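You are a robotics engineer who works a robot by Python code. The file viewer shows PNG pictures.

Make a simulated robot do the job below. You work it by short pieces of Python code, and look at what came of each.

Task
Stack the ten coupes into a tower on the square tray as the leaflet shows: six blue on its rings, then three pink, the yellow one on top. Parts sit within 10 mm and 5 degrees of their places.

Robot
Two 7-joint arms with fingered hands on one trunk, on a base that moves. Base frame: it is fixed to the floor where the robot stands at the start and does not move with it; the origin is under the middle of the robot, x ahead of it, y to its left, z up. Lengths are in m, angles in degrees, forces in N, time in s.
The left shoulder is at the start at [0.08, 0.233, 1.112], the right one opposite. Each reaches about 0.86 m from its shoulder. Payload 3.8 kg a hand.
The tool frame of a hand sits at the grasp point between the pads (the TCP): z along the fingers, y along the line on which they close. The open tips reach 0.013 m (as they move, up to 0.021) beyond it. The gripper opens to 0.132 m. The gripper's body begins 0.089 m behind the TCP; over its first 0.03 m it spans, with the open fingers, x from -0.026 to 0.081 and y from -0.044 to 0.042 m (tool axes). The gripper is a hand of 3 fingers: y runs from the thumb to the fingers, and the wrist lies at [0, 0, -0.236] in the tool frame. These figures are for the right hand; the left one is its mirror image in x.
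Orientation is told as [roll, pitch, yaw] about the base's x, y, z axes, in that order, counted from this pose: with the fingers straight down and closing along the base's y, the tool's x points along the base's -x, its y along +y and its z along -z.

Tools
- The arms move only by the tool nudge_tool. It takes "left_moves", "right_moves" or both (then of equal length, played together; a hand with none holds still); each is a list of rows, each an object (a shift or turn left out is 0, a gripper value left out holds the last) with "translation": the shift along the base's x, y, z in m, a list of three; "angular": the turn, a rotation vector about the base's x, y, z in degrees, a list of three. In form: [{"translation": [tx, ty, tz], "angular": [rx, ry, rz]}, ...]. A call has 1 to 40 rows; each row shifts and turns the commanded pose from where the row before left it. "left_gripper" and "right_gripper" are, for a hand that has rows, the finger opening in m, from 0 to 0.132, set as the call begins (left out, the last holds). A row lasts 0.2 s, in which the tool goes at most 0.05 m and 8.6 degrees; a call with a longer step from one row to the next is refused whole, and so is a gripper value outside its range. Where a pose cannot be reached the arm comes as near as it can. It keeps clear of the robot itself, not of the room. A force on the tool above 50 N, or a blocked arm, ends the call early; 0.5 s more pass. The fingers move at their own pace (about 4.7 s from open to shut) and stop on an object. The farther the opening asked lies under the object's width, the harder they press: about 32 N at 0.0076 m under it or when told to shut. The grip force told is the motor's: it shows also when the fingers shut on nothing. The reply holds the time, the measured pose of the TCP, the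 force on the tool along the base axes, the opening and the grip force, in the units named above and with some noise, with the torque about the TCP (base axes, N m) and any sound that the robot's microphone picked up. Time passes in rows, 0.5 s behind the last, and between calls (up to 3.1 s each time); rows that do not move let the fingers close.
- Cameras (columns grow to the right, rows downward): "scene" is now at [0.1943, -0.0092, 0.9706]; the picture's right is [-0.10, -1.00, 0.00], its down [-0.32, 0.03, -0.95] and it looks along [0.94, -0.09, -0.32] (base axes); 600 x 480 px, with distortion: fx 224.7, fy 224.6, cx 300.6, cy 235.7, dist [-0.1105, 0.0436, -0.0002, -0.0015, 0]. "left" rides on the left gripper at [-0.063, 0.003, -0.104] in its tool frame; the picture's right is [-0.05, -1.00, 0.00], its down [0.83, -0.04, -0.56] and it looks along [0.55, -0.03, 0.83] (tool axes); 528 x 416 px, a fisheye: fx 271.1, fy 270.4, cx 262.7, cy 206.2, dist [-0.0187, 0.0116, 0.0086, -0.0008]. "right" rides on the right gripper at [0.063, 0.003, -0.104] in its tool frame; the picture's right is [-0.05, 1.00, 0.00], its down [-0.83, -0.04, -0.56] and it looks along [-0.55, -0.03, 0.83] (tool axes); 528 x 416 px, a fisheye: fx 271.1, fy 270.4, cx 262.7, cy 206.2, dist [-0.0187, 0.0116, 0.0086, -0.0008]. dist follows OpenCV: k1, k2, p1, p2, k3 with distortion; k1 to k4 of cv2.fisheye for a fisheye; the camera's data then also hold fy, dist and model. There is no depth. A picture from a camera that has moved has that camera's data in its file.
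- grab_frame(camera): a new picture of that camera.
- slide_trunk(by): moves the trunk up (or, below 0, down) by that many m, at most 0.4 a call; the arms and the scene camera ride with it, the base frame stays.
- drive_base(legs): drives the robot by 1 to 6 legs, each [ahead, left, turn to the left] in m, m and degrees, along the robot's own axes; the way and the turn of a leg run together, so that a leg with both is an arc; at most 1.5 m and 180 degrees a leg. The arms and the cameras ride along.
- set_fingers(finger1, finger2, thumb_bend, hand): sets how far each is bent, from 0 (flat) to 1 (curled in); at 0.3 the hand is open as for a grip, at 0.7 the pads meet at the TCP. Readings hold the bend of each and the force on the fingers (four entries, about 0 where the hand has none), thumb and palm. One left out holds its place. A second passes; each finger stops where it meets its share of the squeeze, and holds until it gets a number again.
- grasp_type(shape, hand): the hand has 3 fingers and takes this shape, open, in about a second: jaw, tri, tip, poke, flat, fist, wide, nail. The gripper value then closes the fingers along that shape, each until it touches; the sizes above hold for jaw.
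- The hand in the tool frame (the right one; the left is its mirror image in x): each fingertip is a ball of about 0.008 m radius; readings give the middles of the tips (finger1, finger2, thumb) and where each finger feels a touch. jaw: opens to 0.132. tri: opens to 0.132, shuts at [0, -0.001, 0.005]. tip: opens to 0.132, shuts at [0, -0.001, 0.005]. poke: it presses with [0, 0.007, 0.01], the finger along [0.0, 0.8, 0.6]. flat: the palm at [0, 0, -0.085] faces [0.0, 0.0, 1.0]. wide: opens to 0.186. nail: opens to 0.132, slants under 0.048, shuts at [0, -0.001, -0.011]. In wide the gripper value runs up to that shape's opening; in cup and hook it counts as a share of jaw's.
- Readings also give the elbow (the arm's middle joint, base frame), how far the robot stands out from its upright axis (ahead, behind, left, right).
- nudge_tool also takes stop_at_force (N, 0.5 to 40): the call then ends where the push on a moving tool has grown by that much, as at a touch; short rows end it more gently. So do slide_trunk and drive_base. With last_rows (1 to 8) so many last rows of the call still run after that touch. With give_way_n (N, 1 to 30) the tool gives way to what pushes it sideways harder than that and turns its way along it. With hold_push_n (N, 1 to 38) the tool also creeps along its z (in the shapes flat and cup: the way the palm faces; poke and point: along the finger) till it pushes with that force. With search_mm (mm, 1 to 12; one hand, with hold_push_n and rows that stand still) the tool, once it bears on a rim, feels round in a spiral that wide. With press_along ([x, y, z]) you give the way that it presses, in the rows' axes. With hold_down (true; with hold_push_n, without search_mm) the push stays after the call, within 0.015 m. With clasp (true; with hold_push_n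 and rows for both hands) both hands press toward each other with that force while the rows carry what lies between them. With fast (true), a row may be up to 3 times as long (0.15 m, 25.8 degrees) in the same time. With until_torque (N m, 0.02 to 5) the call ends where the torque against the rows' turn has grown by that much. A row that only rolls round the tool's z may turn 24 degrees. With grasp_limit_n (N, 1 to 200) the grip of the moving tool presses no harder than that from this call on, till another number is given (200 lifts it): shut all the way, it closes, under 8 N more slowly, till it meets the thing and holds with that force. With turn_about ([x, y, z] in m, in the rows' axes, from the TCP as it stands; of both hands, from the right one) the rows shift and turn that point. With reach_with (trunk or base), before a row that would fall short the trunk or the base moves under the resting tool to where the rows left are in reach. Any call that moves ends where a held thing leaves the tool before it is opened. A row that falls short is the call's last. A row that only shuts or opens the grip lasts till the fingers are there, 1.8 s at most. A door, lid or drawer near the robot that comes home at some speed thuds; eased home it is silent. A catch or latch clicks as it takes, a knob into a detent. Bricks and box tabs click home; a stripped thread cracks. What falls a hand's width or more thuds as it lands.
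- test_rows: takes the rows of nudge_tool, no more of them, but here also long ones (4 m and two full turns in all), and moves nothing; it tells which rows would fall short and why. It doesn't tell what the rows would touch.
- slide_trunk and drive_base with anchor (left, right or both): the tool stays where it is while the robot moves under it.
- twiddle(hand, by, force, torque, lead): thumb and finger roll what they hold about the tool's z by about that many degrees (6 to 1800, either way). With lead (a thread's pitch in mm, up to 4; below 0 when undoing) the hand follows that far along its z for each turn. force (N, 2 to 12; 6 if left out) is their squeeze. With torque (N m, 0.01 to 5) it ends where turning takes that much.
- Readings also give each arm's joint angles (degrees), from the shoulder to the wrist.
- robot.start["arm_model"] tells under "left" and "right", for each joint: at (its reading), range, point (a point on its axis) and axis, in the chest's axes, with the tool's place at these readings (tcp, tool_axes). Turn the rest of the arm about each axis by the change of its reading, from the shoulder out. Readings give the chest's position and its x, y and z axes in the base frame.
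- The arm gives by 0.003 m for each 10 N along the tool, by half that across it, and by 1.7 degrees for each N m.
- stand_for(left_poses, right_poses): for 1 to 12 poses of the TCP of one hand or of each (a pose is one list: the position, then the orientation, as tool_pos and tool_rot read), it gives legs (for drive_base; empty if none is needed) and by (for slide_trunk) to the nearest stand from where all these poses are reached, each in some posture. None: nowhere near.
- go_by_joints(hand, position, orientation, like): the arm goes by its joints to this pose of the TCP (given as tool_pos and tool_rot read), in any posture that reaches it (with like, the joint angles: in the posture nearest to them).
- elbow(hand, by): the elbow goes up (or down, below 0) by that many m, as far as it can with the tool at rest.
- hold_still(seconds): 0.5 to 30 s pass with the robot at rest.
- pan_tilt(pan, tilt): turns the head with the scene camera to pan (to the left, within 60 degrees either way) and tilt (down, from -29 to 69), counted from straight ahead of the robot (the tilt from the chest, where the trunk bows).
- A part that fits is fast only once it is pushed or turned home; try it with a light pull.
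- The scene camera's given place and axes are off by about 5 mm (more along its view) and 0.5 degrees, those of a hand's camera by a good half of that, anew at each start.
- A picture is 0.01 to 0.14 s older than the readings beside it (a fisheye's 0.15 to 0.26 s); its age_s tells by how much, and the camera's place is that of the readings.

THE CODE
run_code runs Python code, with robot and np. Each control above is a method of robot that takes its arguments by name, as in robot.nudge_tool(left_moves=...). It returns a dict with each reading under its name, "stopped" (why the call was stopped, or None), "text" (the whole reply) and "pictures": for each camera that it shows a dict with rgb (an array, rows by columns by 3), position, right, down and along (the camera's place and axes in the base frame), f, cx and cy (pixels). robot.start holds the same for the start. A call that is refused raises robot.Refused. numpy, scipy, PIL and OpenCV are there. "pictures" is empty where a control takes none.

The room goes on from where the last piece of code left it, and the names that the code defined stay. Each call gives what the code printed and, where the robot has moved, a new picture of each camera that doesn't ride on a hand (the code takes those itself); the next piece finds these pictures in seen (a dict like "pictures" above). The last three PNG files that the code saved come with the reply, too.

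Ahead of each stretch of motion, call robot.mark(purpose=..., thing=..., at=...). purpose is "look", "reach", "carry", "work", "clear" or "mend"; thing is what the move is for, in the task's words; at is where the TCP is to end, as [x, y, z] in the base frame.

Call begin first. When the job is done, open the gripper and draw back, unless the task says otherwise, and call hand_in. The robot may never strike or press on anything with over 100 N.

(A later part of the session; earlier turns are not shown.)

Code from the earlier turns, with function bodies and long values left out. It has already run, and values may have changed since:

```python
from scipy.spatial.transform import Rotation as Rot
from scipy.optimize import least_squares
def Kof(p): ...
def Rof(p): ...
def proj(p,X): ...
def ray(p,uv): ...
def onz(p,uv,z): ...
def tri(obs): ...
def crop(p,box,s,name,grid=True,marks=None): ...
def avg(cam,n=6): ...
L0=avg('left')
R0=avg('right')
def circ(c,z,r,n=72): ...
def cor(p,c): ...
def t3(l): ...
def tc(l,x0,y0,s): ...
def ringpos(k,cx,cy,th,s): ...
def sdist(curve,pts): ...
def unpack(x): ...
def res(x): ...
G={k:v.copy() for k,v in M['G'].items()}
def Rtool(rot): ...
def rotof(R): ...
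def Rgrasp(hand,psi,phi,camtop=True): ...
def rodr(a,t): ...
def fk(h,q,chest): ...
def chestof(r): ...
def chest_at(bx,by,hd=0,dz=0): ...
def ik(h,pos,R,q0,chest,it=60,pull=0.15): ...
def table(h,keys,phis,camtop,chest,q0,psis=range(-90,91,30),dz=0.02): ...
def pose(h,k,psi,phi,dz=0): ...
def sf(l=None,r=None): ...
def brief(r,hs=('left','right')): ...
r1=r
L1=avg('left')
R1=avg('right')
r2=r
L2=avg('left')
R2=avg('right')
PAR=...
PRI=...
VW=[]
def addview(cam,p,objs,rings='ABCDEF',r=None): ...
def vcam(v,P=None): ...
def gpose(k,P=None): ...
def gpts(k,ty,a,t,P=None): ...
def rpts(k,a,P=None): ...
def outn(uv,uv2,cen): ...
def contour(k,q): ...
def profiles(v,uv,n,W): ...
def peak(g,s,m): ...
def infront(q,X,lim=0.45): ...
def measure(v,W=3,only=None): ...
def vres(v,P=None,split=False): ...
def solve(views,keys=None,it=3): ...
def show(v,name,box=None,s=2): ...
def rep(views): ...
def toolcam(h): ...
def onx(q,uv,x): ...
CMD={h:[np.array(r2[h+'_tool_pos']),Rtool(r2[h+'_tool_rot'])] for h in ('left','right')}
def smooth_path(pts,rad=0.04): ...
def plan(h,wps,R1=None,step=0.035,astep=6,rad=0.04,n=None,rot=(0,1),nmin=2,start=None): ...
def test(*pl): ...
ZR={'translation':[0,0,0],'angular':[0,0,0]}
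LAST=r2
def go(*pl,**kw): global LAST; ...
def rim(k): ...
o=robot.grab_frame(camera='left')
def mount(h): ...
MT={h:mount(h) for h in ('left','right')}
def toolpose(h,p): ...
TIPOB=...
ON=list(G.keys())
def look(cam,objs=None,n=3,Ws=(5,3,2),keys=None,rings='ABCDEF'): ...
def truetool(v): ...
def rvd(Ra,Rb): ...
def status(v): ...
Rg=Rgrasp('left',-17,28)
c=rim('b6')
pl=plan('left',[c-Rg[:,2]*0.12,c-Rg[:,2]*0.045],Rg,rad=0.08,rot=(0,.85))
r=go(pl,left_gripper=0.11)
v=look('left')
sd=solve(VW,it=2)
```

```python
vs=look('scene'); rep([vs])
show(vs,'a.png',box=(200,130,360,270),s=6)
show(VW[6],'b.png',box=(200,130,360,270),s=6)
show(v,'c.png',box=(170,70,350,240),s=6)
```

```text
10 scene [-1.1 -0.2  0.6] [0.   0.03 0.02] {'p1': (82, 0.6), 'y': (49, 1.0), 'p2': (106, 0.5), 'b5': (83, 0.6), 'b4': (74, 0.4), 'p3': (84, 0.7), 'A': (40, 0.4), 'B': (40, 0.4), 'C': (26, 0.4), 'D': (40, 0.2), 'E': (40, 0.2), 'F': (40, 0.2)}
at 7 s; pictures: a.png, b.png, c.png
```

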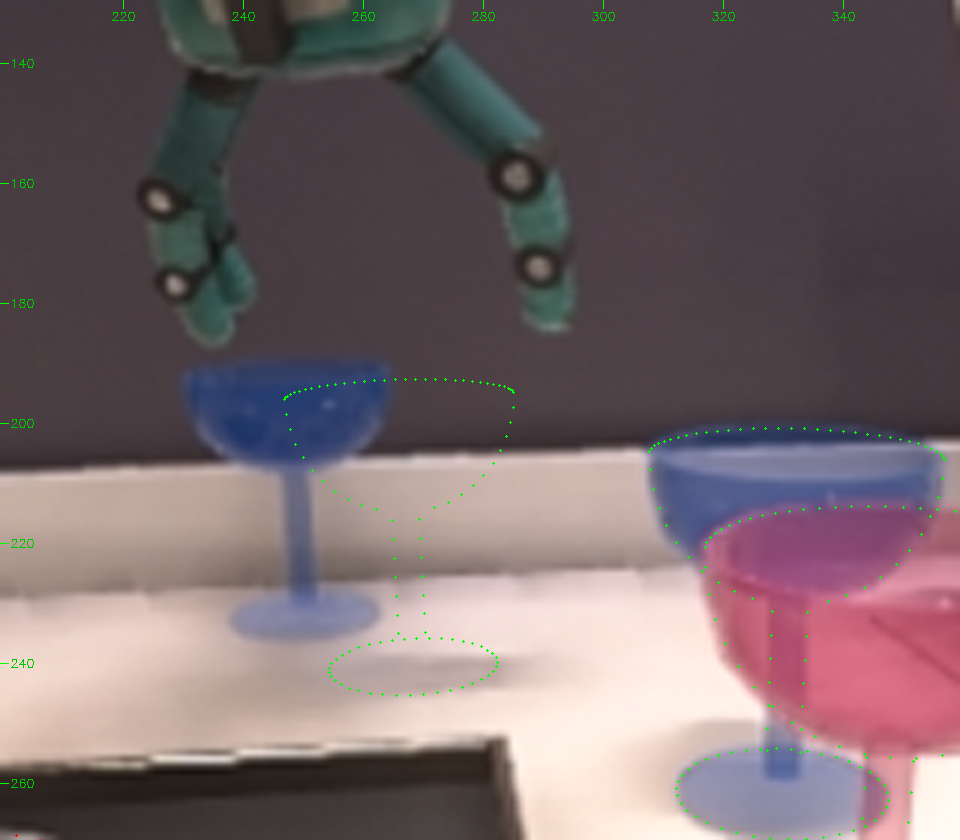

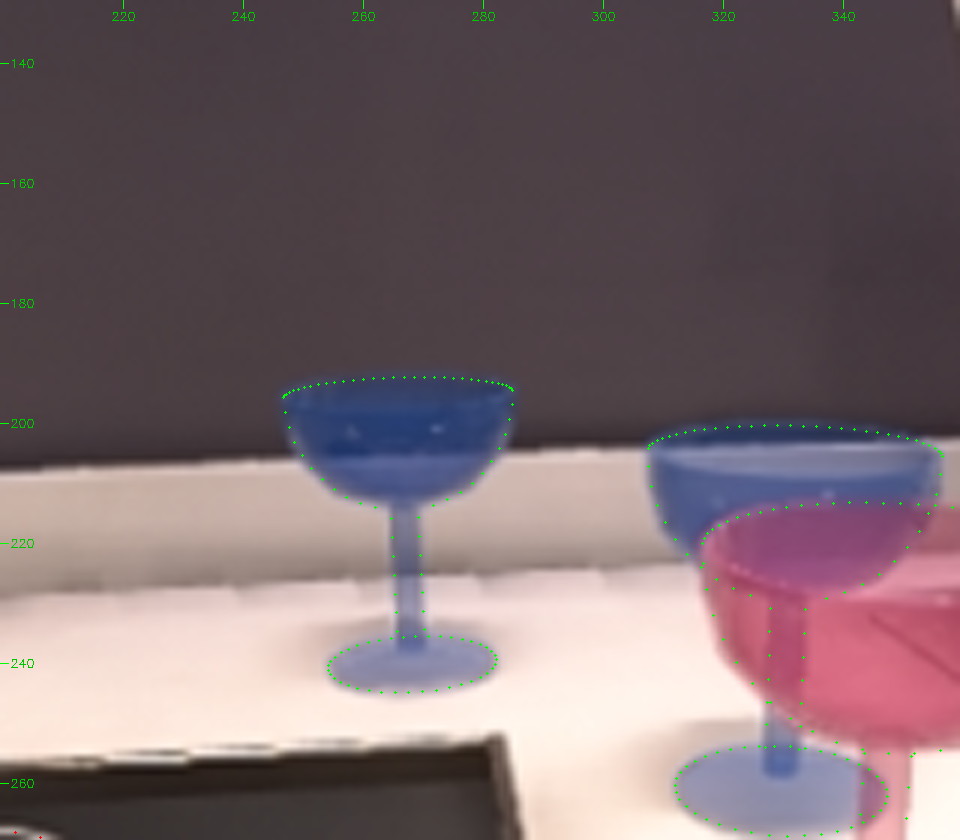

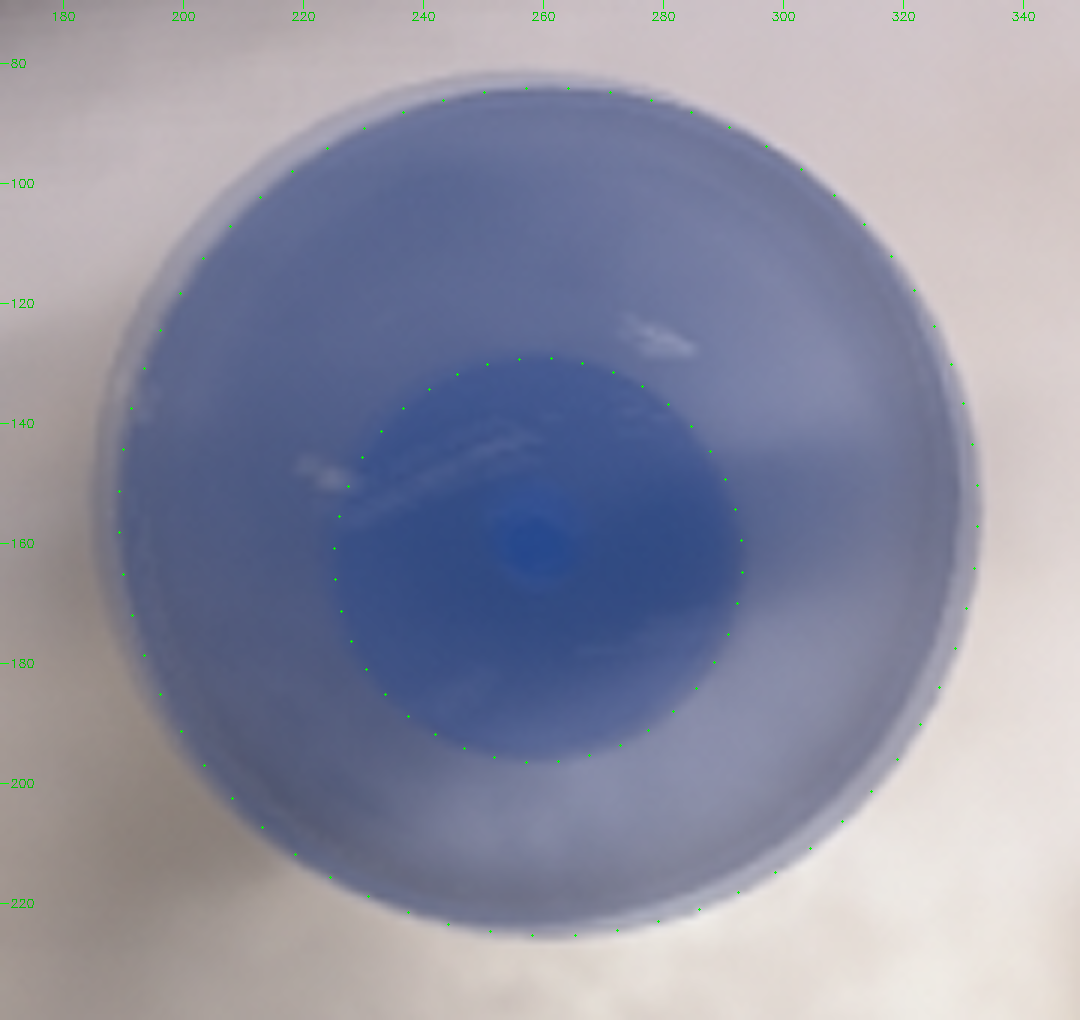

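```python
VW[9]['objs'].remove('b6'); VW[9]['E'].pop('b6',None); VW[10]['objs'].remove('b6'); VW[10]['E'].pop('b6',None)
Sa=avg('scene',2); La=avg('left',2); Ra=avg('right',2)
print(La['position'],VW[9]['p']['position'])
crop(Sa,(200,130,360,270),6,'a.png'); crop(La,(0,0,528,416),2,'b.png'); crop(Ra,(240,250,420,380),5,'c.png')
```

```text
[0.9075 0.1373 1.1303] [0.9075 0.1373 1.1304]
at 7 s; pictures: a.png, b.png, c.png
```

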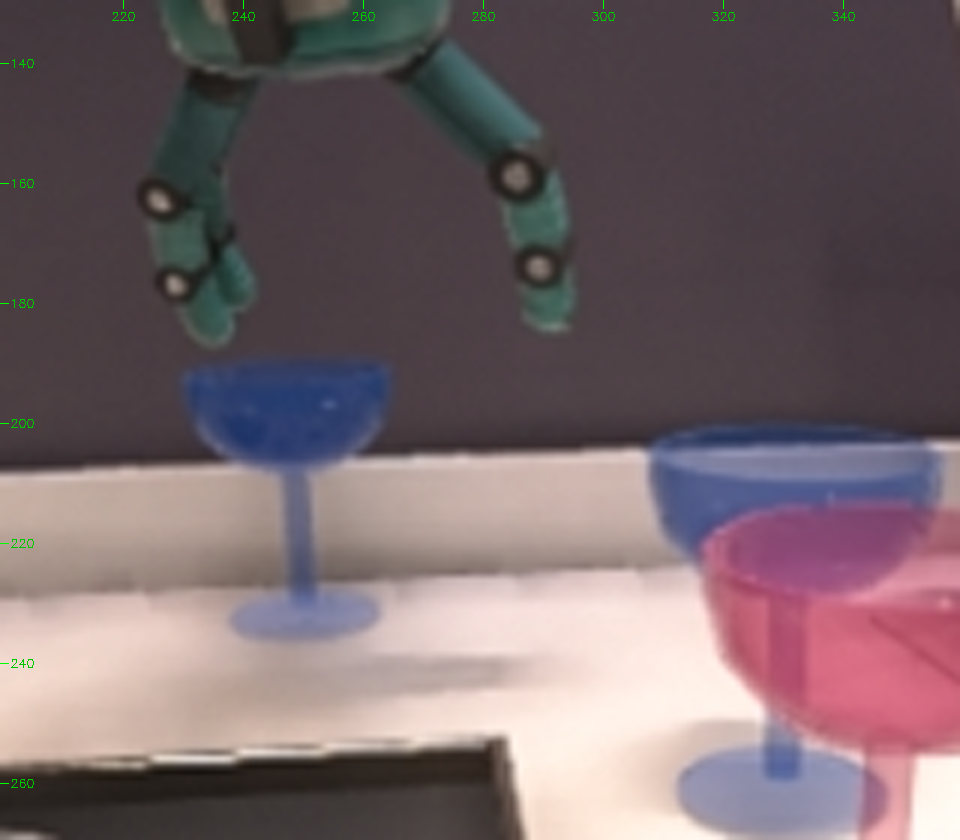

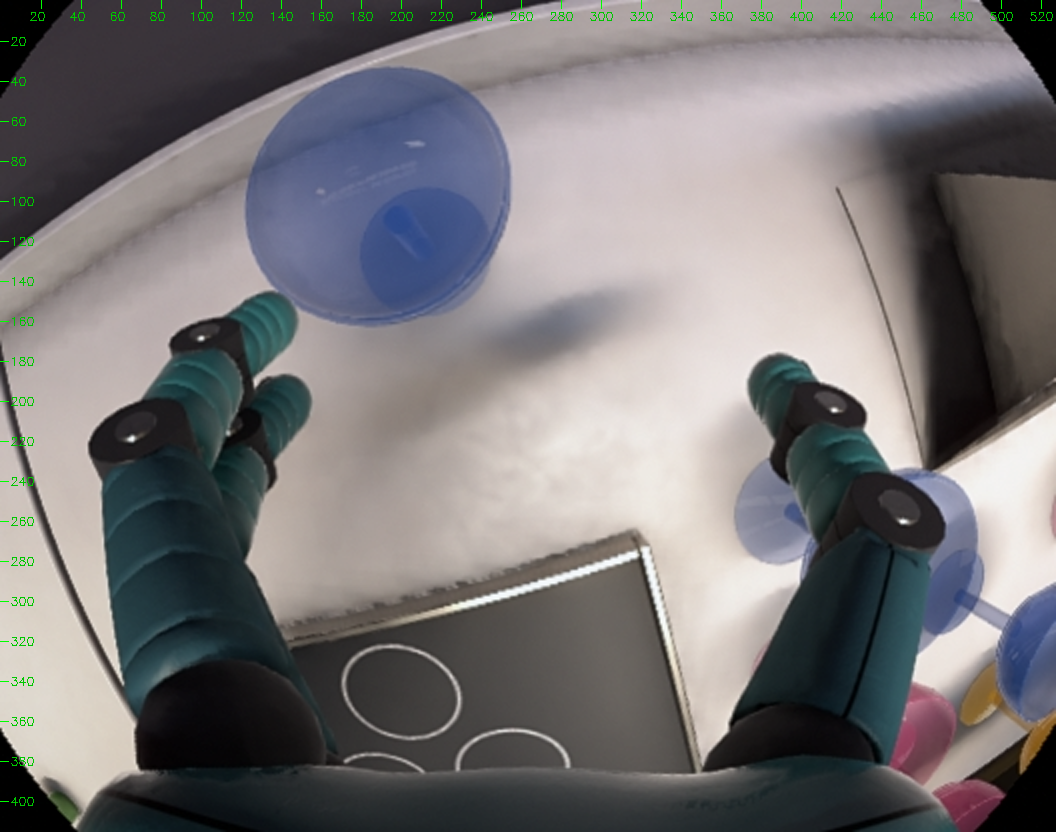

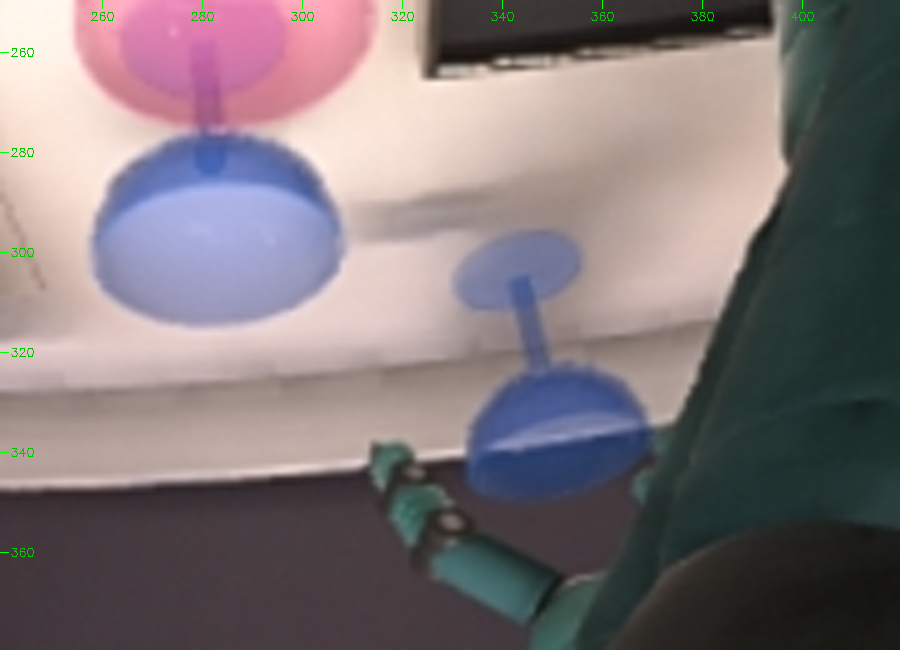

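```python
def newglass(k,xy,sig=0.02):
    PAR['g_'+k]=np.array(xy,float); PRI['g_'+k]=(np.array(xy,float),np.full(2,sig))
X=onz(vcam(VW[9]),(212,126),0.86)[0]; newglass('b6n',X[:2]); ON.remove('b6'); ON.append('b6n')
VW[9]['E']={}; VW[9]['objs']=[]; VW[9]['rings']=[]; VW[10]['E']={}; VW[10]['objs']=[]; VW[10]['rings']=[]
nv=[addview(c,p,ON) for c,p in [('scene',Sa),('left',La),('right',Ra)]]
for W in (6,4,2,2):
    for v in nv: measure(v,W)
    solve(nv,['g_b6n']+[f"v{v['i']}" for v in nv])
sd=solve(VW,it=3); rep(nv); status(nv[1]); print(rim('b6n'),rim('b6n')-rim('b6'),PAR['shape'],PAR['tray'])
show(nv[1],'a.png',box=(110,20,270,180),s=6)
c=rim('b6n')
for phi in (30,33,36,39):
    Rg=Rgrasp('left',-15,phi)
    pl=plan('left',[c-Rg[:,2]*0.045,c+Rg[:,2]*0.007],Rg,rot=(0,.6)); test(pl)
    print(phi,ik('left',c+Rg[:,2]*0.007,Rg,LAST['left_joint angles'],chestof(LAST)))
```

```text
11 scene [-0.6 -0.2  0.3] [-0.03  0.02  0.01] {'p1': (81, 0.7), 'y': (47, 0.9), 'p2': (106, 0.6), 'b5': (85, 0.6), 'b4': (73, 0.5), 'p3': (84, 0.7), 'b6n': (32, 1.7), 'A': (40, 0.3), 'B': (40, 0.3), 'C': (26, 0.3), 'D': (40, 0.2), 'E': (40, 0.2), 'F': (40, 0.2)}
12 left [-0.   0.1 -0.3] [ 0.04 -0.12  0.  ] {'p1': (21, 0.4), 'y': (43, 0.5), 'p2': (19, 0.7), 'b5': (45, 0.4), 'b4': (64, 0.5), 'b6n': (90, 0.4), 'D': (20, 0.2), 'E': (12, 0.2), 'F': (40, 0.2)}
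13 right [-0.4 -0.6  0.2] [-0.08 -0.04 -0.01] {'p1': (81, 0.4), 'y': (71, 0.5), 'p2': (83, 0.6), 'b5': (90, 0.4), 'b4': (82, 0.6), 'p3': (44, 0.5), 'b1': (97, 0.5), 'b3': (89, 0.4), 'b2': (63, 0.5), 'b6n': (103, 0.4), 'A': (40, 0.3), 'B': (18, 0.4), 'C': (33, 0.4), 'D': (27, 0.2), 'F': (13, 0.4)}
seen tool - cmd [ 1.3 -2.2 -1.1] [-0.09  0.09  0.03]  given - cmd [ 1.3 -2.5 -1.4] [-0.19  0.16  0.05]
12 left [-0.   0.1 -0.3] [ 0.04 -0.12  0.  ] {'p1': (21, 0.4), 'y': (43, 0.5), 'p2': (19, 0.7), 'b5': (45, 0.4), 'b4': (64, 0.5), 'b6n': (90, 0.4), 'D': (20, 0.2), 'E': (12, 0.2), 'F': (40, 0.2)}
[0.9698 0.1682 0.971 ] [0.0506 0.0366 0.    ] [0.0342 0.0437 0.1113 0.0454 0.0053] [0.6293 0.2488 0.0494 0.0898 0.8653 0.0352]
left hand would fall short: row 3, 4, 5 (row 3: the arm is stretched; short by 0.009 m and 0.0 degrees; the last pose is in reach with the trunk moved by -0.05 m; with reach_with the robot looks for a place from which the rows are in reach)
left fingertips at the last pose, as now bent (base frame): [[1.003, 0.224, 0.967], [0.983, 0.229, 0.955], [0.959, 0.104, 0.962]]
30 (array([102.7687,  18.1186, -80.0131,  21.8869, -89.598 ,  57.1388, -78.7315]), np.float64(0.02936011474072392), np.float64(19.886923542563245))
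left hand would fall short: row 4, 5 (row 4: the arm is stretched; short by 0.015 m and 0.0 degrees; the last pose is in reach with the trunk moved by -0.05 m; with reach_with the robot looks for a place from which the rows are in reach)
left fingertips at the last pose, as now bent (base frame): [[1.003, 0.224, 0.967], [0.984, 0.229, 0.954], [0.96, 0.104, 0.962]]
33 (array([103.1137,  19.89  , -83.9049,  25.4611, -87.8553,  52.46  , -76.0016]), np.float64(0.017498851375280036), np.float64(23.461136454949155))
left hand would fall short: row 5 (row 5: the arm is stretched; short by 0.01 m and 0.0 degrees; the last pose is in reach with the trunk moved by -0.05 m; with reach_with the robot looks for a place from which the rows are in reach)
left fingertips at the last pose, as now bent (base frame): [[1.003, 0.224, 0.968], [0.985, 0.229, 0.954], [0.96, 0.104, 0.962]]
36 (array([102.7673,  15.3086, -78.4098,  16.2591, -90.5814,  51.1841, -81.505 ]), np.float64(0.006204144937600501), np.float64(14.259100558610434))
every row is in reach
left fingertips at the last pose, as now bent (base frame): [[1.003, 0.224, 0.969], [0.985, 0.228, 0.954], [0.961, 0.103, 0.963]]
39 (array([101.5135,  18.5029, -77.3721,  23.3829, -95.6166,  48.4471, -76.1374]), np.float64(2.0352073759672287e-11), np.float64(21.382927217494135))
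at 7 s; pictures: scene, a.png
```

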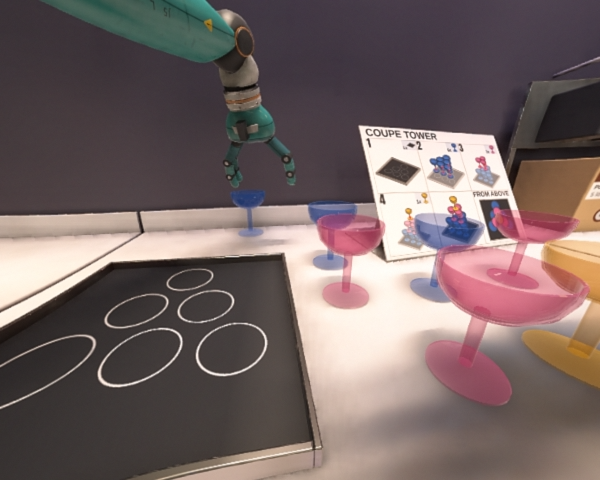

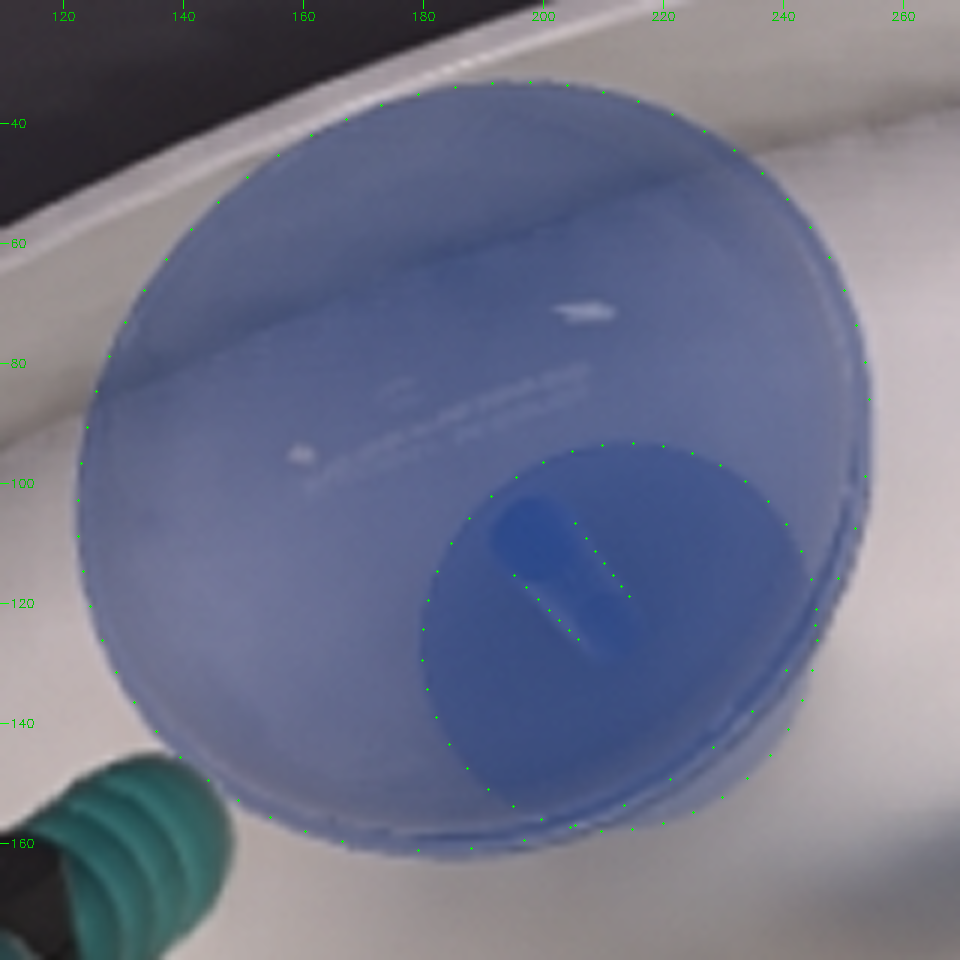

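```python
show(nv[0],'a.png',box=(200,160,330,270),s=7)
show(nv[2],'b.png',box=(300,280,400,370),s=7)
print(onz(vcam(nv[0]),(250,231.7),0.8605))
```

```text
[[0.995  0.1854 0.8605]]
at 7 s; pictures: a.png, b.png
```

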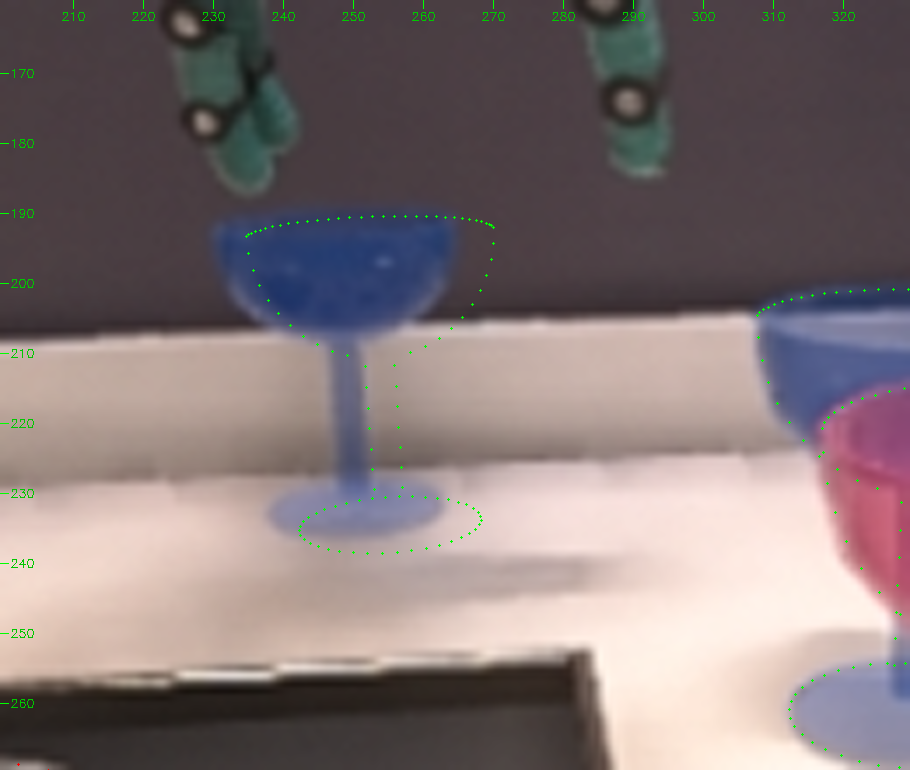

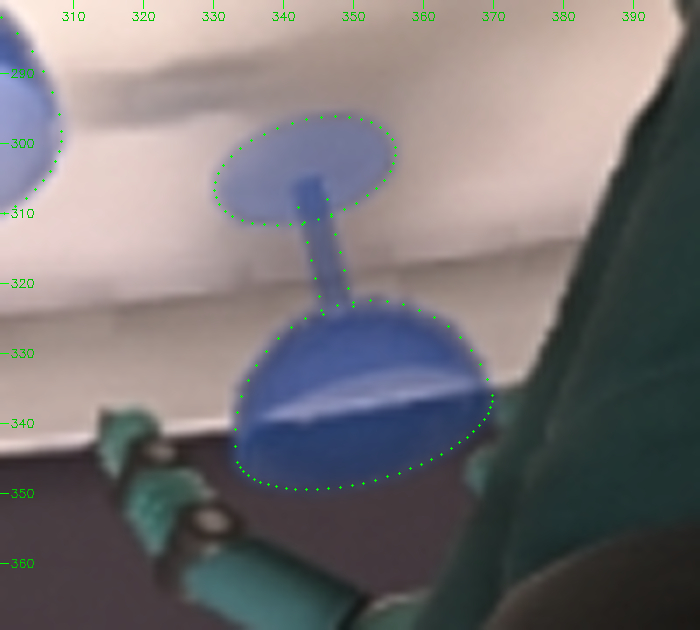

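```python
for v in nv: v['E']={}; v['objs']=[]; v['rings']=[]
robot.mark(purpose='look',thing='blue coupe',at=[float(x) for x in CMD['left'][0]])
LAST=robot.hold_still(seconds=1.0); brief(LAST)
Sa=avg('scene',2); La=avg('left',2); Ra=avg('right',2)
crop(Sa,(200,160,330,270),7,'a.png'); crop(La,(0,0,528,416),2,'b.png')
```

```text
t 7.7 stopped None base [0.1814, 0.1105, 0.2] chest [0.1844, 0.111, 1.1639]
  left [0.8992, 0.1358, 1.0119] [-0.2, -27.9, -16.9] F [-0.9, 1.2, 0.2] w 0.1085 g 0.0 ff [0.0, 0.0, 0.1, 0.1, 0.1, 0.1] q [106.3, 26.9, -75.8, 46.2, -97.0, 66.9, -63.3]
  right [0.4596, -0.0146, 1.1524] [0.1, -0.1, 0.0] F [1.0, -0.6, 0.3] w 0.132 g 0.0 ff [0.1, 0.0, 0.0, 0.0, 0.2, 0.0] q [105.6, 58.1, -39.2, 127.2, 125.3, -111.3, 13.1]
at 8 s; pictures: scene, a.png, b.png
```

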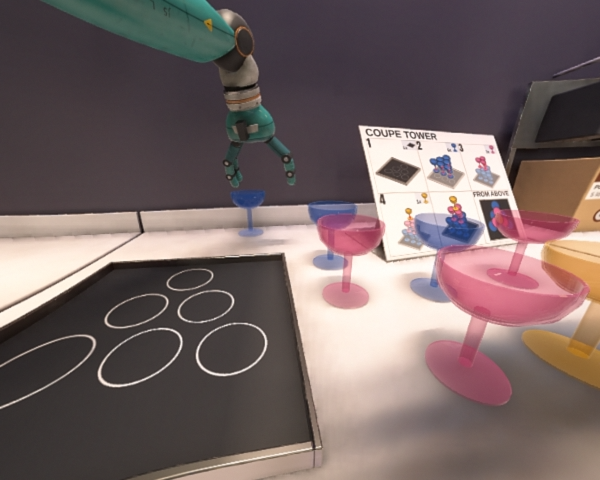

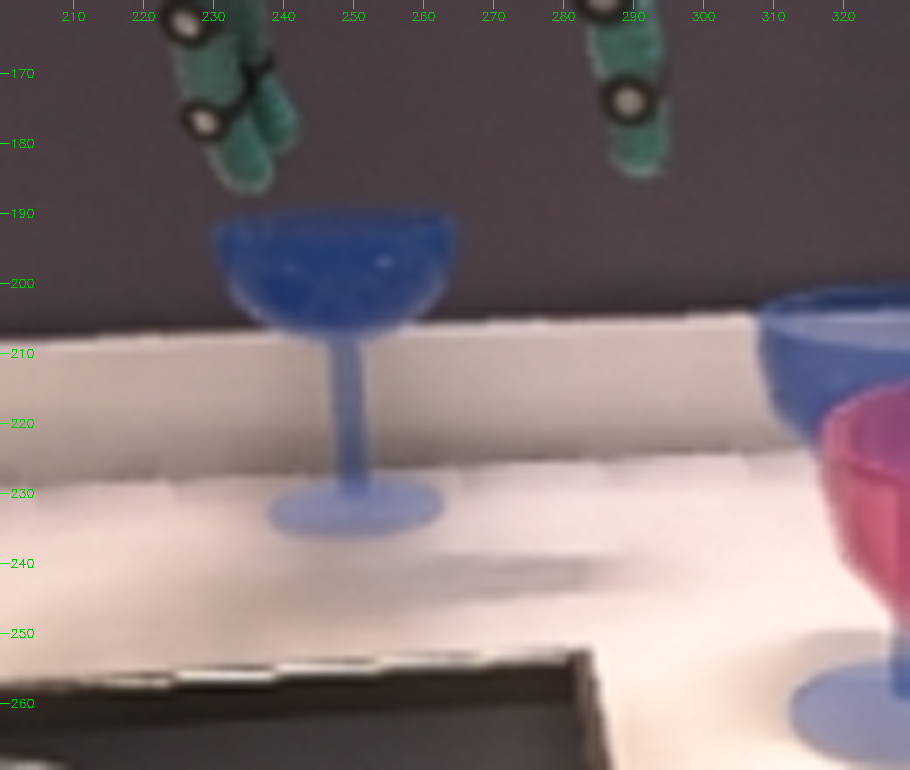

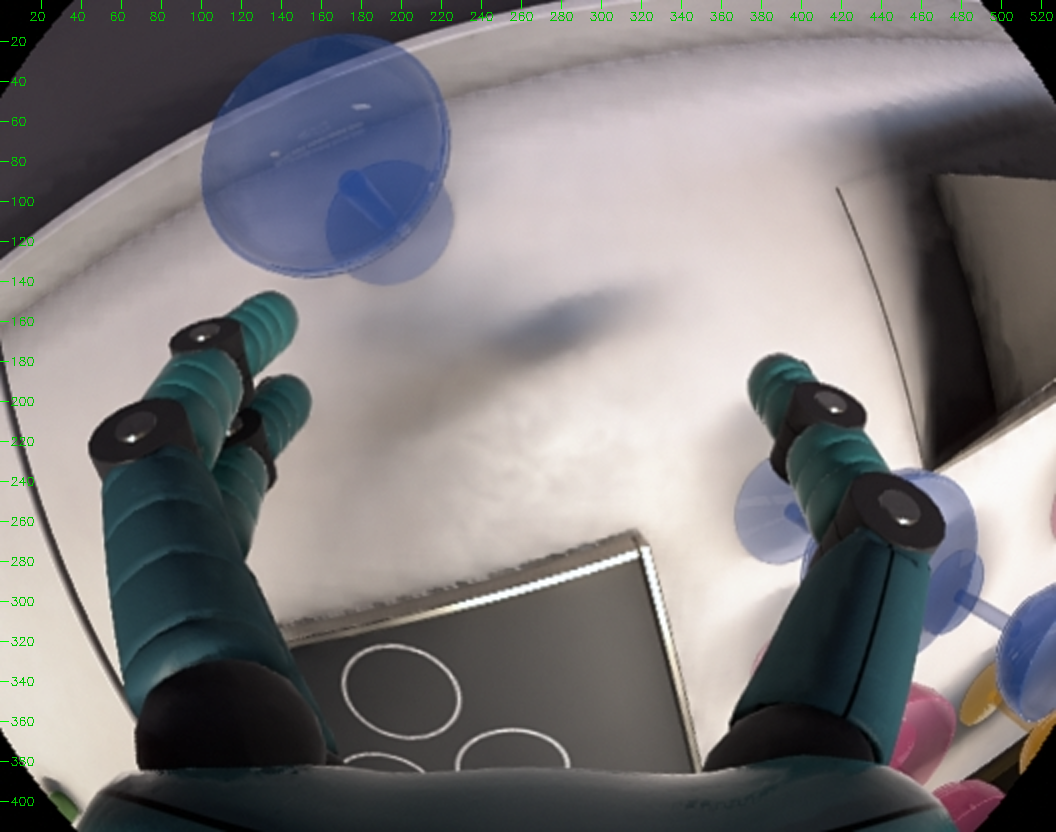

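```python
X=onz(vcam(VW[9]),(194,110),0.86)[0]; newglass('b6n',X[:2])
nv=[addview(c,p,ON) for c,p in [('scene',Sa),('left',La),('right',Ra)]]
for W in (6,4,2,2):
    for v in nv: measure(v,W)
    solve(nv,['g_b6n']+[f"v{v['i']}" for v in nv])
sd=solve(VW,it=3); rep(nv); status(nv[1]); print(rim('b6n'),rim('b6n')-rim('b6'),PAR['shape'],PAR['tray'])
print('backsplash',onz(vcam(nv[1]),[(60,135),(240,47)],0.86))
c=rim('b6n')
def ringc(k): return ringpos(k,*PAR['tray'][:4])
for phi in (40,44,47,50,53):
    Rg=Rgrasp('left',-12,phi)
    pl=plan('left',[c-Rg[:,2]*0.045,c+Rg[:,2]*0.012],Rg,rot=(0,.6)); test(pl)
    print(phi,ik('left',c+Rg[:,2]*0.012,Rg,LAST['left_joint angles'],chestof(LAST)))
    print('  F',ik('left',np.r_[ringc('F'),0.977],Rgrasp('left',-35,phi),LAST['left_joint angles'],chestof(LAST)))
print(fk('left',LAST['left_joint angles'],chestof(LAST))[2])
```

```text
14 scene [-0.6 -0.   0.2] [0.   0.02 0.01] {'p1': (87, 0.7), 'y': (48, 0.9), 'p2': (106, 0.6), 'b5': (80, 0.6), 'b4': (70, 0.5), 'p3': (77, 0.7), 'b6n': (101, 0.4), 'A': (40, 0.4), 'B': (40, 0.4), 'C': (26, 0.3), 'D': (40, 0.2), 'E': (40, 0.2), 'F': (40, 0.2)}
15 left [-0.1  0.1 -0.2] [ 0.04 -0.11 -0.01] {'p1': (20, 0.5), 'y': (43, 0.6), 'p2': (20, 0.7), 'b5': (47, 0.4), 'b4': (64, 0.4), 'b6n': (88, 0.3), 'D': (21, 0.2), 'E': (12, 0.2), 'F': (40, 0.1)}
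16 right [-0.5 -0.6  0.3] [-0.07 -0.04 -0.  ] {'p1': (80, 0.5), 'y': (68, 0.5), 'p2': (77, 0.6), 'b5': (87, 0.4), 'b4': (86, 0.5), 'p3': (41, 0.5), 'b1': (100, 0.5), 'b3': (89, 0.5), 'b2': (59, 0.6), 'b6n': (94, 0.5), 'A': (40, 0.2), 'B': (18, 0.4), 'C': (33, 0.4), 'D': (27, 0.2), 'F': (13, 0.4)}
seen tool - cmd [ 1.3 -2.1 -0.9] [-0.1   0.09  0.06]  given - cmd [ 1.2 -2.4 -1.1] [-0.2   0.16  0.06]
15 left [-0.1  0.1 -0.2] [ 0.04 -0.11 -0.01] {'p1': (20, 0.5), 'y': (43, 0.6), 'p2': (20, 0.7), 'b5': (47, 0.4), 'b4': (64, 0.4), 'b6n': (88, 0.3), 'D': (21, 0.2), 'E': (12, 0.2), 'F': (40, 0.1)}
[0.991  0.1836 0.9711] [0.0718 0.052  0.    ] [0.0342 0.0437 0.1113 0.0454 0.0054] [0.6293 0.2488 0.0493 0.0898 0.8653 0.0352]
backsplash [[1.0246 0.3587 0.86  ]
 [1.0494 0.1201 0.86  ]]
left hand would fall short: row 5, 6 (row 5: the arm is stretched; short by 0.01 m and 0.0 degrees; the last pose is in reach with the trunk moved by -0.05 m; with reach_with the robot looks for a place from which the rows are in reach)
left fingertips at the last pose, as now bent (base frame): [[1.025, 0.24, 0.966], [1.007, 0.244, 0.95], [0.989, 0.118, 0.959]]
40 (array([101.2394,  19.6731, -85.6515,  23.6887, -89.9338,  44.5069, -72.9302]), np.float64(0.019467342041427284), np.float64(21.688748726673936))
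  F (array([  88.6689,   72.9915,  -75.0365,  115.568 , -111.3345,   47.178 ,  -52.222 ]), np.float64(2.6088127513103047e-16), np.float64(28.43198514791426))
left hand would fall short: row 7 (row 7: the arm is stretched; short by 0.004 m and 0.0 degrees; the last pose is in reach with the trunk moved by -0.05 m; with reach_with the robot looks for a place from which the rows are in reach)
left fingertips at the last pose, as now bent (base frame): [[1.025, 0.24, 0.967], [1.008, 0.243, 0.95], [0.99, 0.117, 0.96]]
44 (array([100.9212,  13.2703, -76.8114,  10.9509, -93.5996,  41.5136, -81.2503]), np.float64(0.0026385778745896425), np.float64(8.950887247906191))
  F (array([  85.7317,   74.3249,  -73.871 ,  117.7152, -117.1855,   43.7119,  -48.8196]), np.float64(2.255472328012127e-16), np.float64(26.28482780305201))
every row is in reach
left fingertips at the last pose, as now bent (base frame): [[1.025, 0.24, 0.968], [1.009, 0.243, 0.951], [0.99, 0.118, 0.96]]
47 (array([ 99.4824,  19.5855, -80.3967,  24.5937, -99.988 ,  38.5203, -69.1282]), np.float64(6.244762586454595e-12), np.float64(22.59371105529914))
  F (array([  82.6235,   75.0253,  -71.9783,  119.109 , -121.9506,   41.6307,  -46.3393]), np.float64(4.7584602715489e-16), np.float64(24.891045386806354))
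every row is in reach
left fingertips at the last pose, as now bent (base frame): [[1.026, 0.24, 0.969], [1.01, 0.243, 0.951], [0.991, 0.117, 0.961]]
50 (array([  99.0324,   23.3849,  -84.2291,   32.848 , -105.0546,   35.0052,  -59.5074]), np.float64(2.801268590594734e-15), np.float64(30.847966184724534))
  F (array([  78.3823,   75.3357,  -68.7482,  120.2964, -126.7932,   40.1362,  -44.3122]), np.float64(1.7140294401283972e-16), np.float64(23.703648280024353))
every row is in reach
left fingertips at the last pose, as now bent (base frame): [[1.025, 0.24, 0.971], [1.011, 0.243, 0.951], [0.991, 0.117, 0.962]]
53 (array([  98.9938,   25.7877,  -87.7609,   38.2655, -110.5196,   31.6   ,  -50.5658]), np.float64(1.4160054618830646e-15), np.float64(36.26550419983432))
  F (array([  72.7711,   75.0556,  -63.8453,  121.2528, -131.3677,   39.2928,  -43.235 ]), np.float64(2.7954323340740615e-16), np.float64(22.747201030914923))
[[0.2035 0.2849 1.1593]
 [0.228  0.3463 1.1791]
 [0.324  0.3542 1.1878]
 [0.5506 0.3432 1.2069]
 [0.6413 0.3023 1.2131]
 [0.7928 0.1683 1.2206]
 [0.8173 0.1607 1.172 ]]
at 8 s; pictures: scene
```

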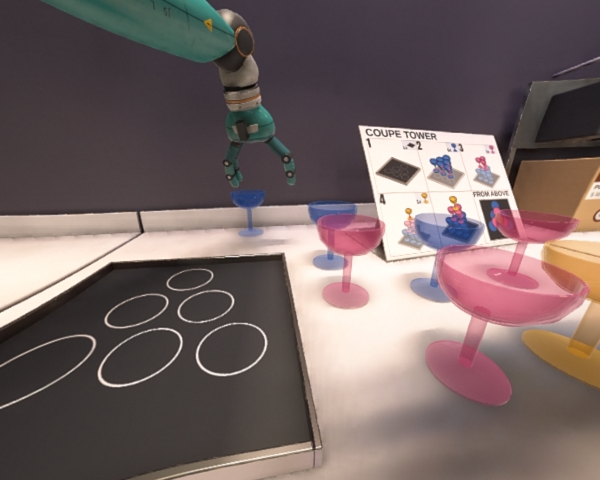

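```python
ERR={'left':np.array([1.3,-2.2,-1.0])/1000,'right':np.zeros(3)}
Rg=Rgrasp('left',-12,48); c=rim('b6n'); hd=np.array([np.cos(np.radians(-12)),np.sin(np.radians(-12)),0])
tgt=c+hd*0.008+[0,0,-0.0145]-Rg[:,2]*0.005
robot.mark(purpose='reach',thing='blue coupe',at=[float(x) for x in tgt])
pl=plan('left',[tgt-Rg[:,2]*0.075-ERR['left'],tgt-ERR['left']],Rg,rad=0.03,rot=(0,.6),step=0.02)
o=test(pl)
if 'every row' in o['text']:
    r=go(pl)
    v=look('left',n=1); status(v); t,R=truetool(v); print('glass in tool',R.T@(c-t),'wanted',Rg.T@(c-tgt))
    show(v,'a.png')
```

```text
every row is in reach
left fingertips at the last pose, as now bent (base frame): [[1.02, 0.243, 0.967], [1.004, 0.246, 0.949], [0.984, 0.121, 0.958]]
left err mm [-0.1 -1.2 -1.4] deg [ 0.  -0.  -0.2]
t 10.0 stopped None base [0.1814, 0.1105, 0.2] chest [0.1844, 0.1111, 1.1639]
  left [0.9938, 0.1837, 0.9595] [0.0, -48.0, -12.2] F [0.9, 0.1, 0.1] w 0.1085 g 0.1 ff [0.0, 0.0, 0.0, 0.1, 0.1, 0.0] q [97.4, 23.8, -77.4, 33.9, -109.1, 39.0, -61.7]
  > left joints allow a turn about the tool's z of: [110.0, -240.0]
seen tool - cmd [ 1.7 -0.9 -1.4] [-0.02  0.07 -0.17]  given - cmd [-0.  -1.3 -1.4] [-0.06  0.04 -0.27]
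17 left [-0.6 -1.7  0.3] [-0.03 -0.06 -0.08] {'b5': (29, 0.3), 'b6n': (104, 0.4)}
glass in tool [-0.0056 -0.0014 -0.011 ] wanted [-0.0054 -0.     -0.0106]
at 10 s; pictures: scene, a.png
```

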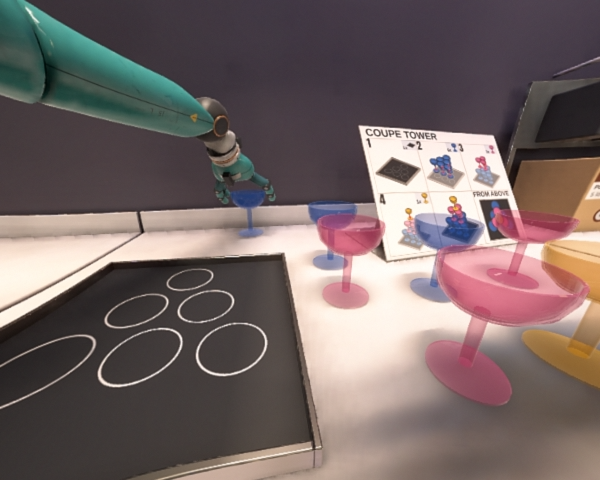

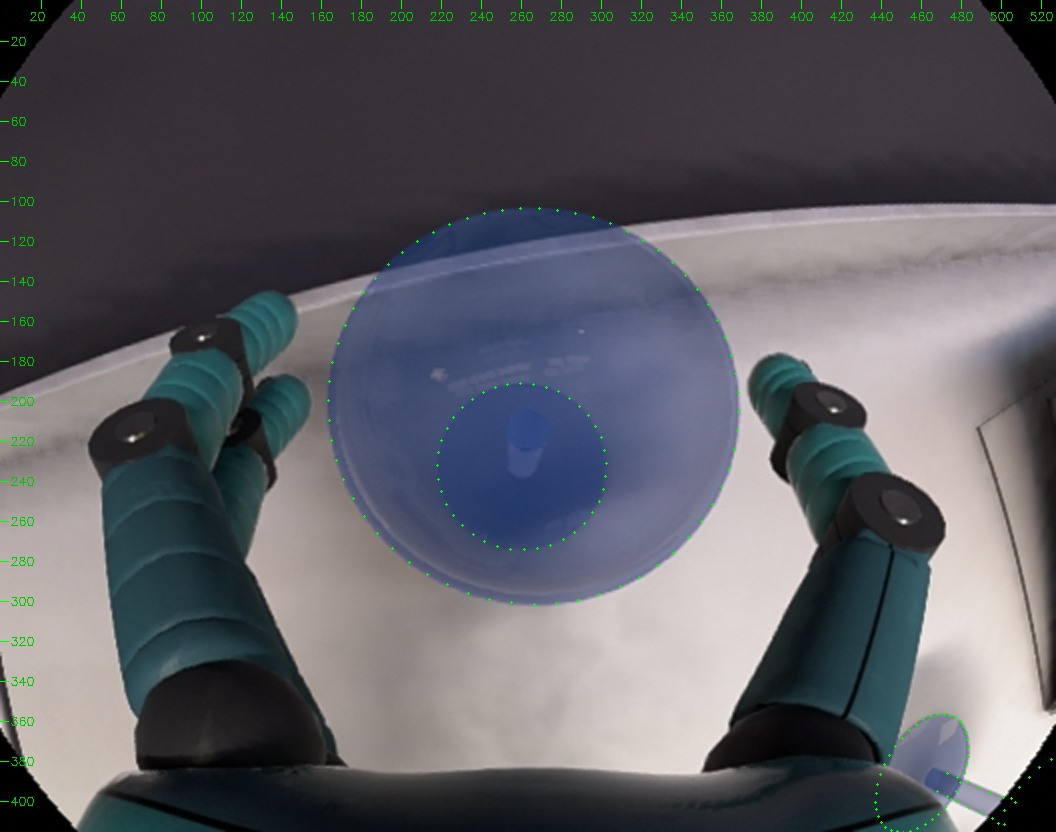

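```python
def freeglass(k,c,tilt=(0,0),sig=0.01):
    PAR['g_'+k]=np.r_[c,tilt].astype(float); PRI['g_'+k]=(PAR['g_'+k].copy(),np.r_[[sig]*3,.1,.1])
def inhand(v,k):
    t,R=truetool(v); o,Rk=gpose(k); return R.T@(rim(k)-t),R.T@Rk[:,2]
pl=plan('left',[CMD['left'][0]+Rg[:,1]*-0.0012],n=1); pl['rows']+=[ZR]
r=go(pl,left_gripper=0.0,grasp_limit_n=6); print(r['left_fingertips'],r['left_bend'])
freeglass('b6h',rim('b6n'))
v=look('left',objs=['b6h'],n=1,keys=['g_b6h'],Ws=(8,5,3,2),rings=''); status(v); print(inhand(v,'b6h'),PAR['g_b6h'][:3]-rim('b6n'),np.degrees(PAR['g_b6h'][3:]))
show(v,'a.png')
print([l for l in r['text'].split('\n') if 'touch' in l])
```

```text
left err mm [ 1.2 -0.4 -1.5] deg [ 0.  -0.  -0.2]
t 10.9 stopped None base [0.1814, 0.1105, 0.2] chest [0.1844, 0.111, 1.1639]
  left [0.9948, 0.1833, 0.9594] [0.0, -48.0, -12.2] F [0.1, -0.9, 0.1] w 0.0913 g 0.1 ff [0.1, 0.0, 0.0, 0.0, 0.1, 0.0] q [97.5, 23.7, -77.5, 33.8, -109.1, 39.1, -61.6]
  > left joints allow a turn about the tool's z of: [110.0, -240.0]
[[-0.0124, 0.0521, 0.0051], [0.0129, 0.0519, 0.0045], [0.0002, -0.056, 0.0037]] [0.44, 0.44, 0.41]
seen tool - cmd [ 0.3 -0.6 -0.9] [-0.04  0.   -0.24]  given - cmd [ 0.3 -0.6 -0.9] [-0.04  0.   -0.24]
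18 left [-0. -0.  0.] [ 0. -0. -0.] {'b6h': (96, 0.4)}
(array([-0.0063, -0.0013, -0.0119]), array([-0.7427,  0.0009, -0.6696])) [-0.0019 -0.0008  0.0016] [-0.1005 -0.0219]
[]
at 11 s; pictures: scene, a.png
```

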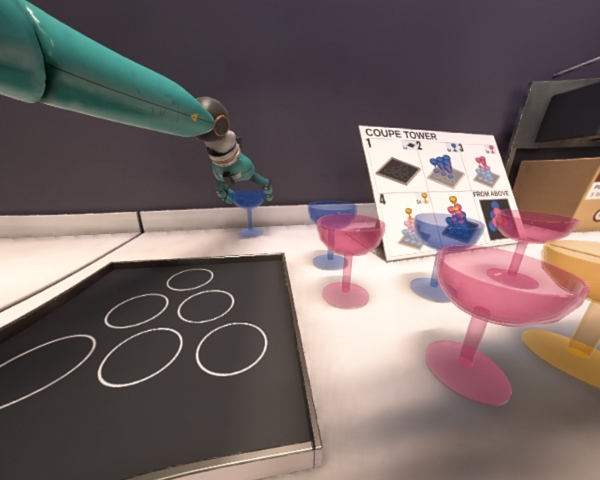

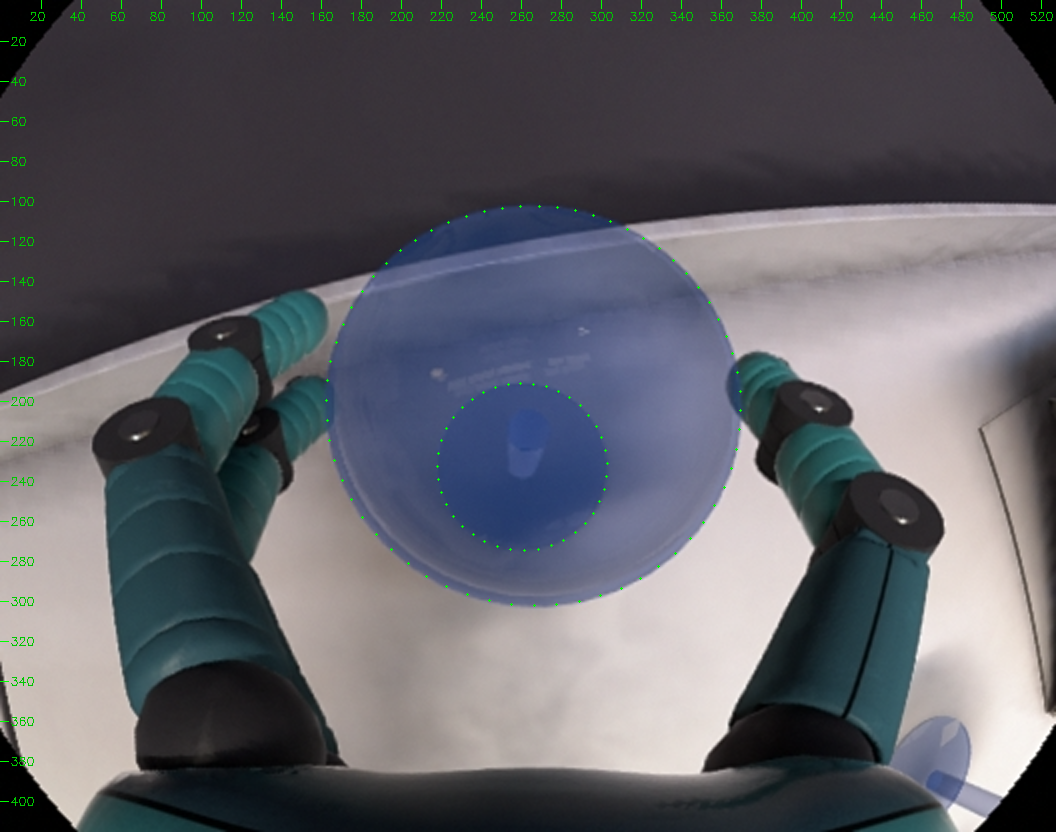

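```python
def still(h,n=1): return dict(h=h,rows=[ZR]*n,P=[CMD[h][0]],R=[CMD[h][1]])
r=go(still('left')); print(r['left_fingertips'],r['left_bend'])
print([l for l in r['text'].split('\n') if 'touch' in l])
VW[-1]['E']={};VW[-1]['objs']=[]
v=look('left',objs=['b6h'],n=1,keys=['g_b6h'],Ws=(8,5,3,2),rings=''); status(v); print(inhand(v,'b6h'),PAR['g_b6h'][:3]-rim('b6n'),np.degrees(PAR['g_b6h'][3:]))
show(v,'a.png')
```

```text
left err mm [ 1.5 -0.6 -0.4] deg [ 0.07 -0.01 -0.13]
t 11.9 stopped None base [0.1814, 0.1105, 0.2] chest [0.1844, 0.111, 1.1639]
  left [0.9951, 0.1831, 0.9605] [0.1, -48.0, -12.2] F [-0.7, 0.5, 0.8] w 0.0754 g 6.3 ff [3.6, 3.2, 0.0, 0.0, 6.7, 0.0] q [97.5, 23.5, -77.5, 33.6, -109.2, 39.1, -61.6]
  > left joints allow a turn about the tool's z of: [110.0, -240.0]
[[-0.0125, 0.0436, 0.0055], [0.0116, 0.044, 0.005], [-0.0001, -0.0504, 0.0039]] [0.48, 0.48, 0.46]
['left_touch: [[-0.0104, 0.039, 0.0031], [0.0108, 0.0376, 0.004], [-0.0015, -0.0452, -0.0177]]']
seen tool - cmd [ 0.6 -1.1 -0.6] [ 0.11 -0.11 -0.18]  given - cmd [ 0.6 -1.1 -0.6] [ 0.11 -0.11 -0.18]
19 left [-0. -0.  0.] [ 0. -0. -0.] {'b6h': (94, 0.5)}
(array([-0.0062, -0.0017, -0.0126]), array([-0.7431,  0.008 , -0.6691])) [-0.0022 -0.0016  0.0023] [-0.3419 -0.0112]
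at 12 s; pictures: scene, a.png
```

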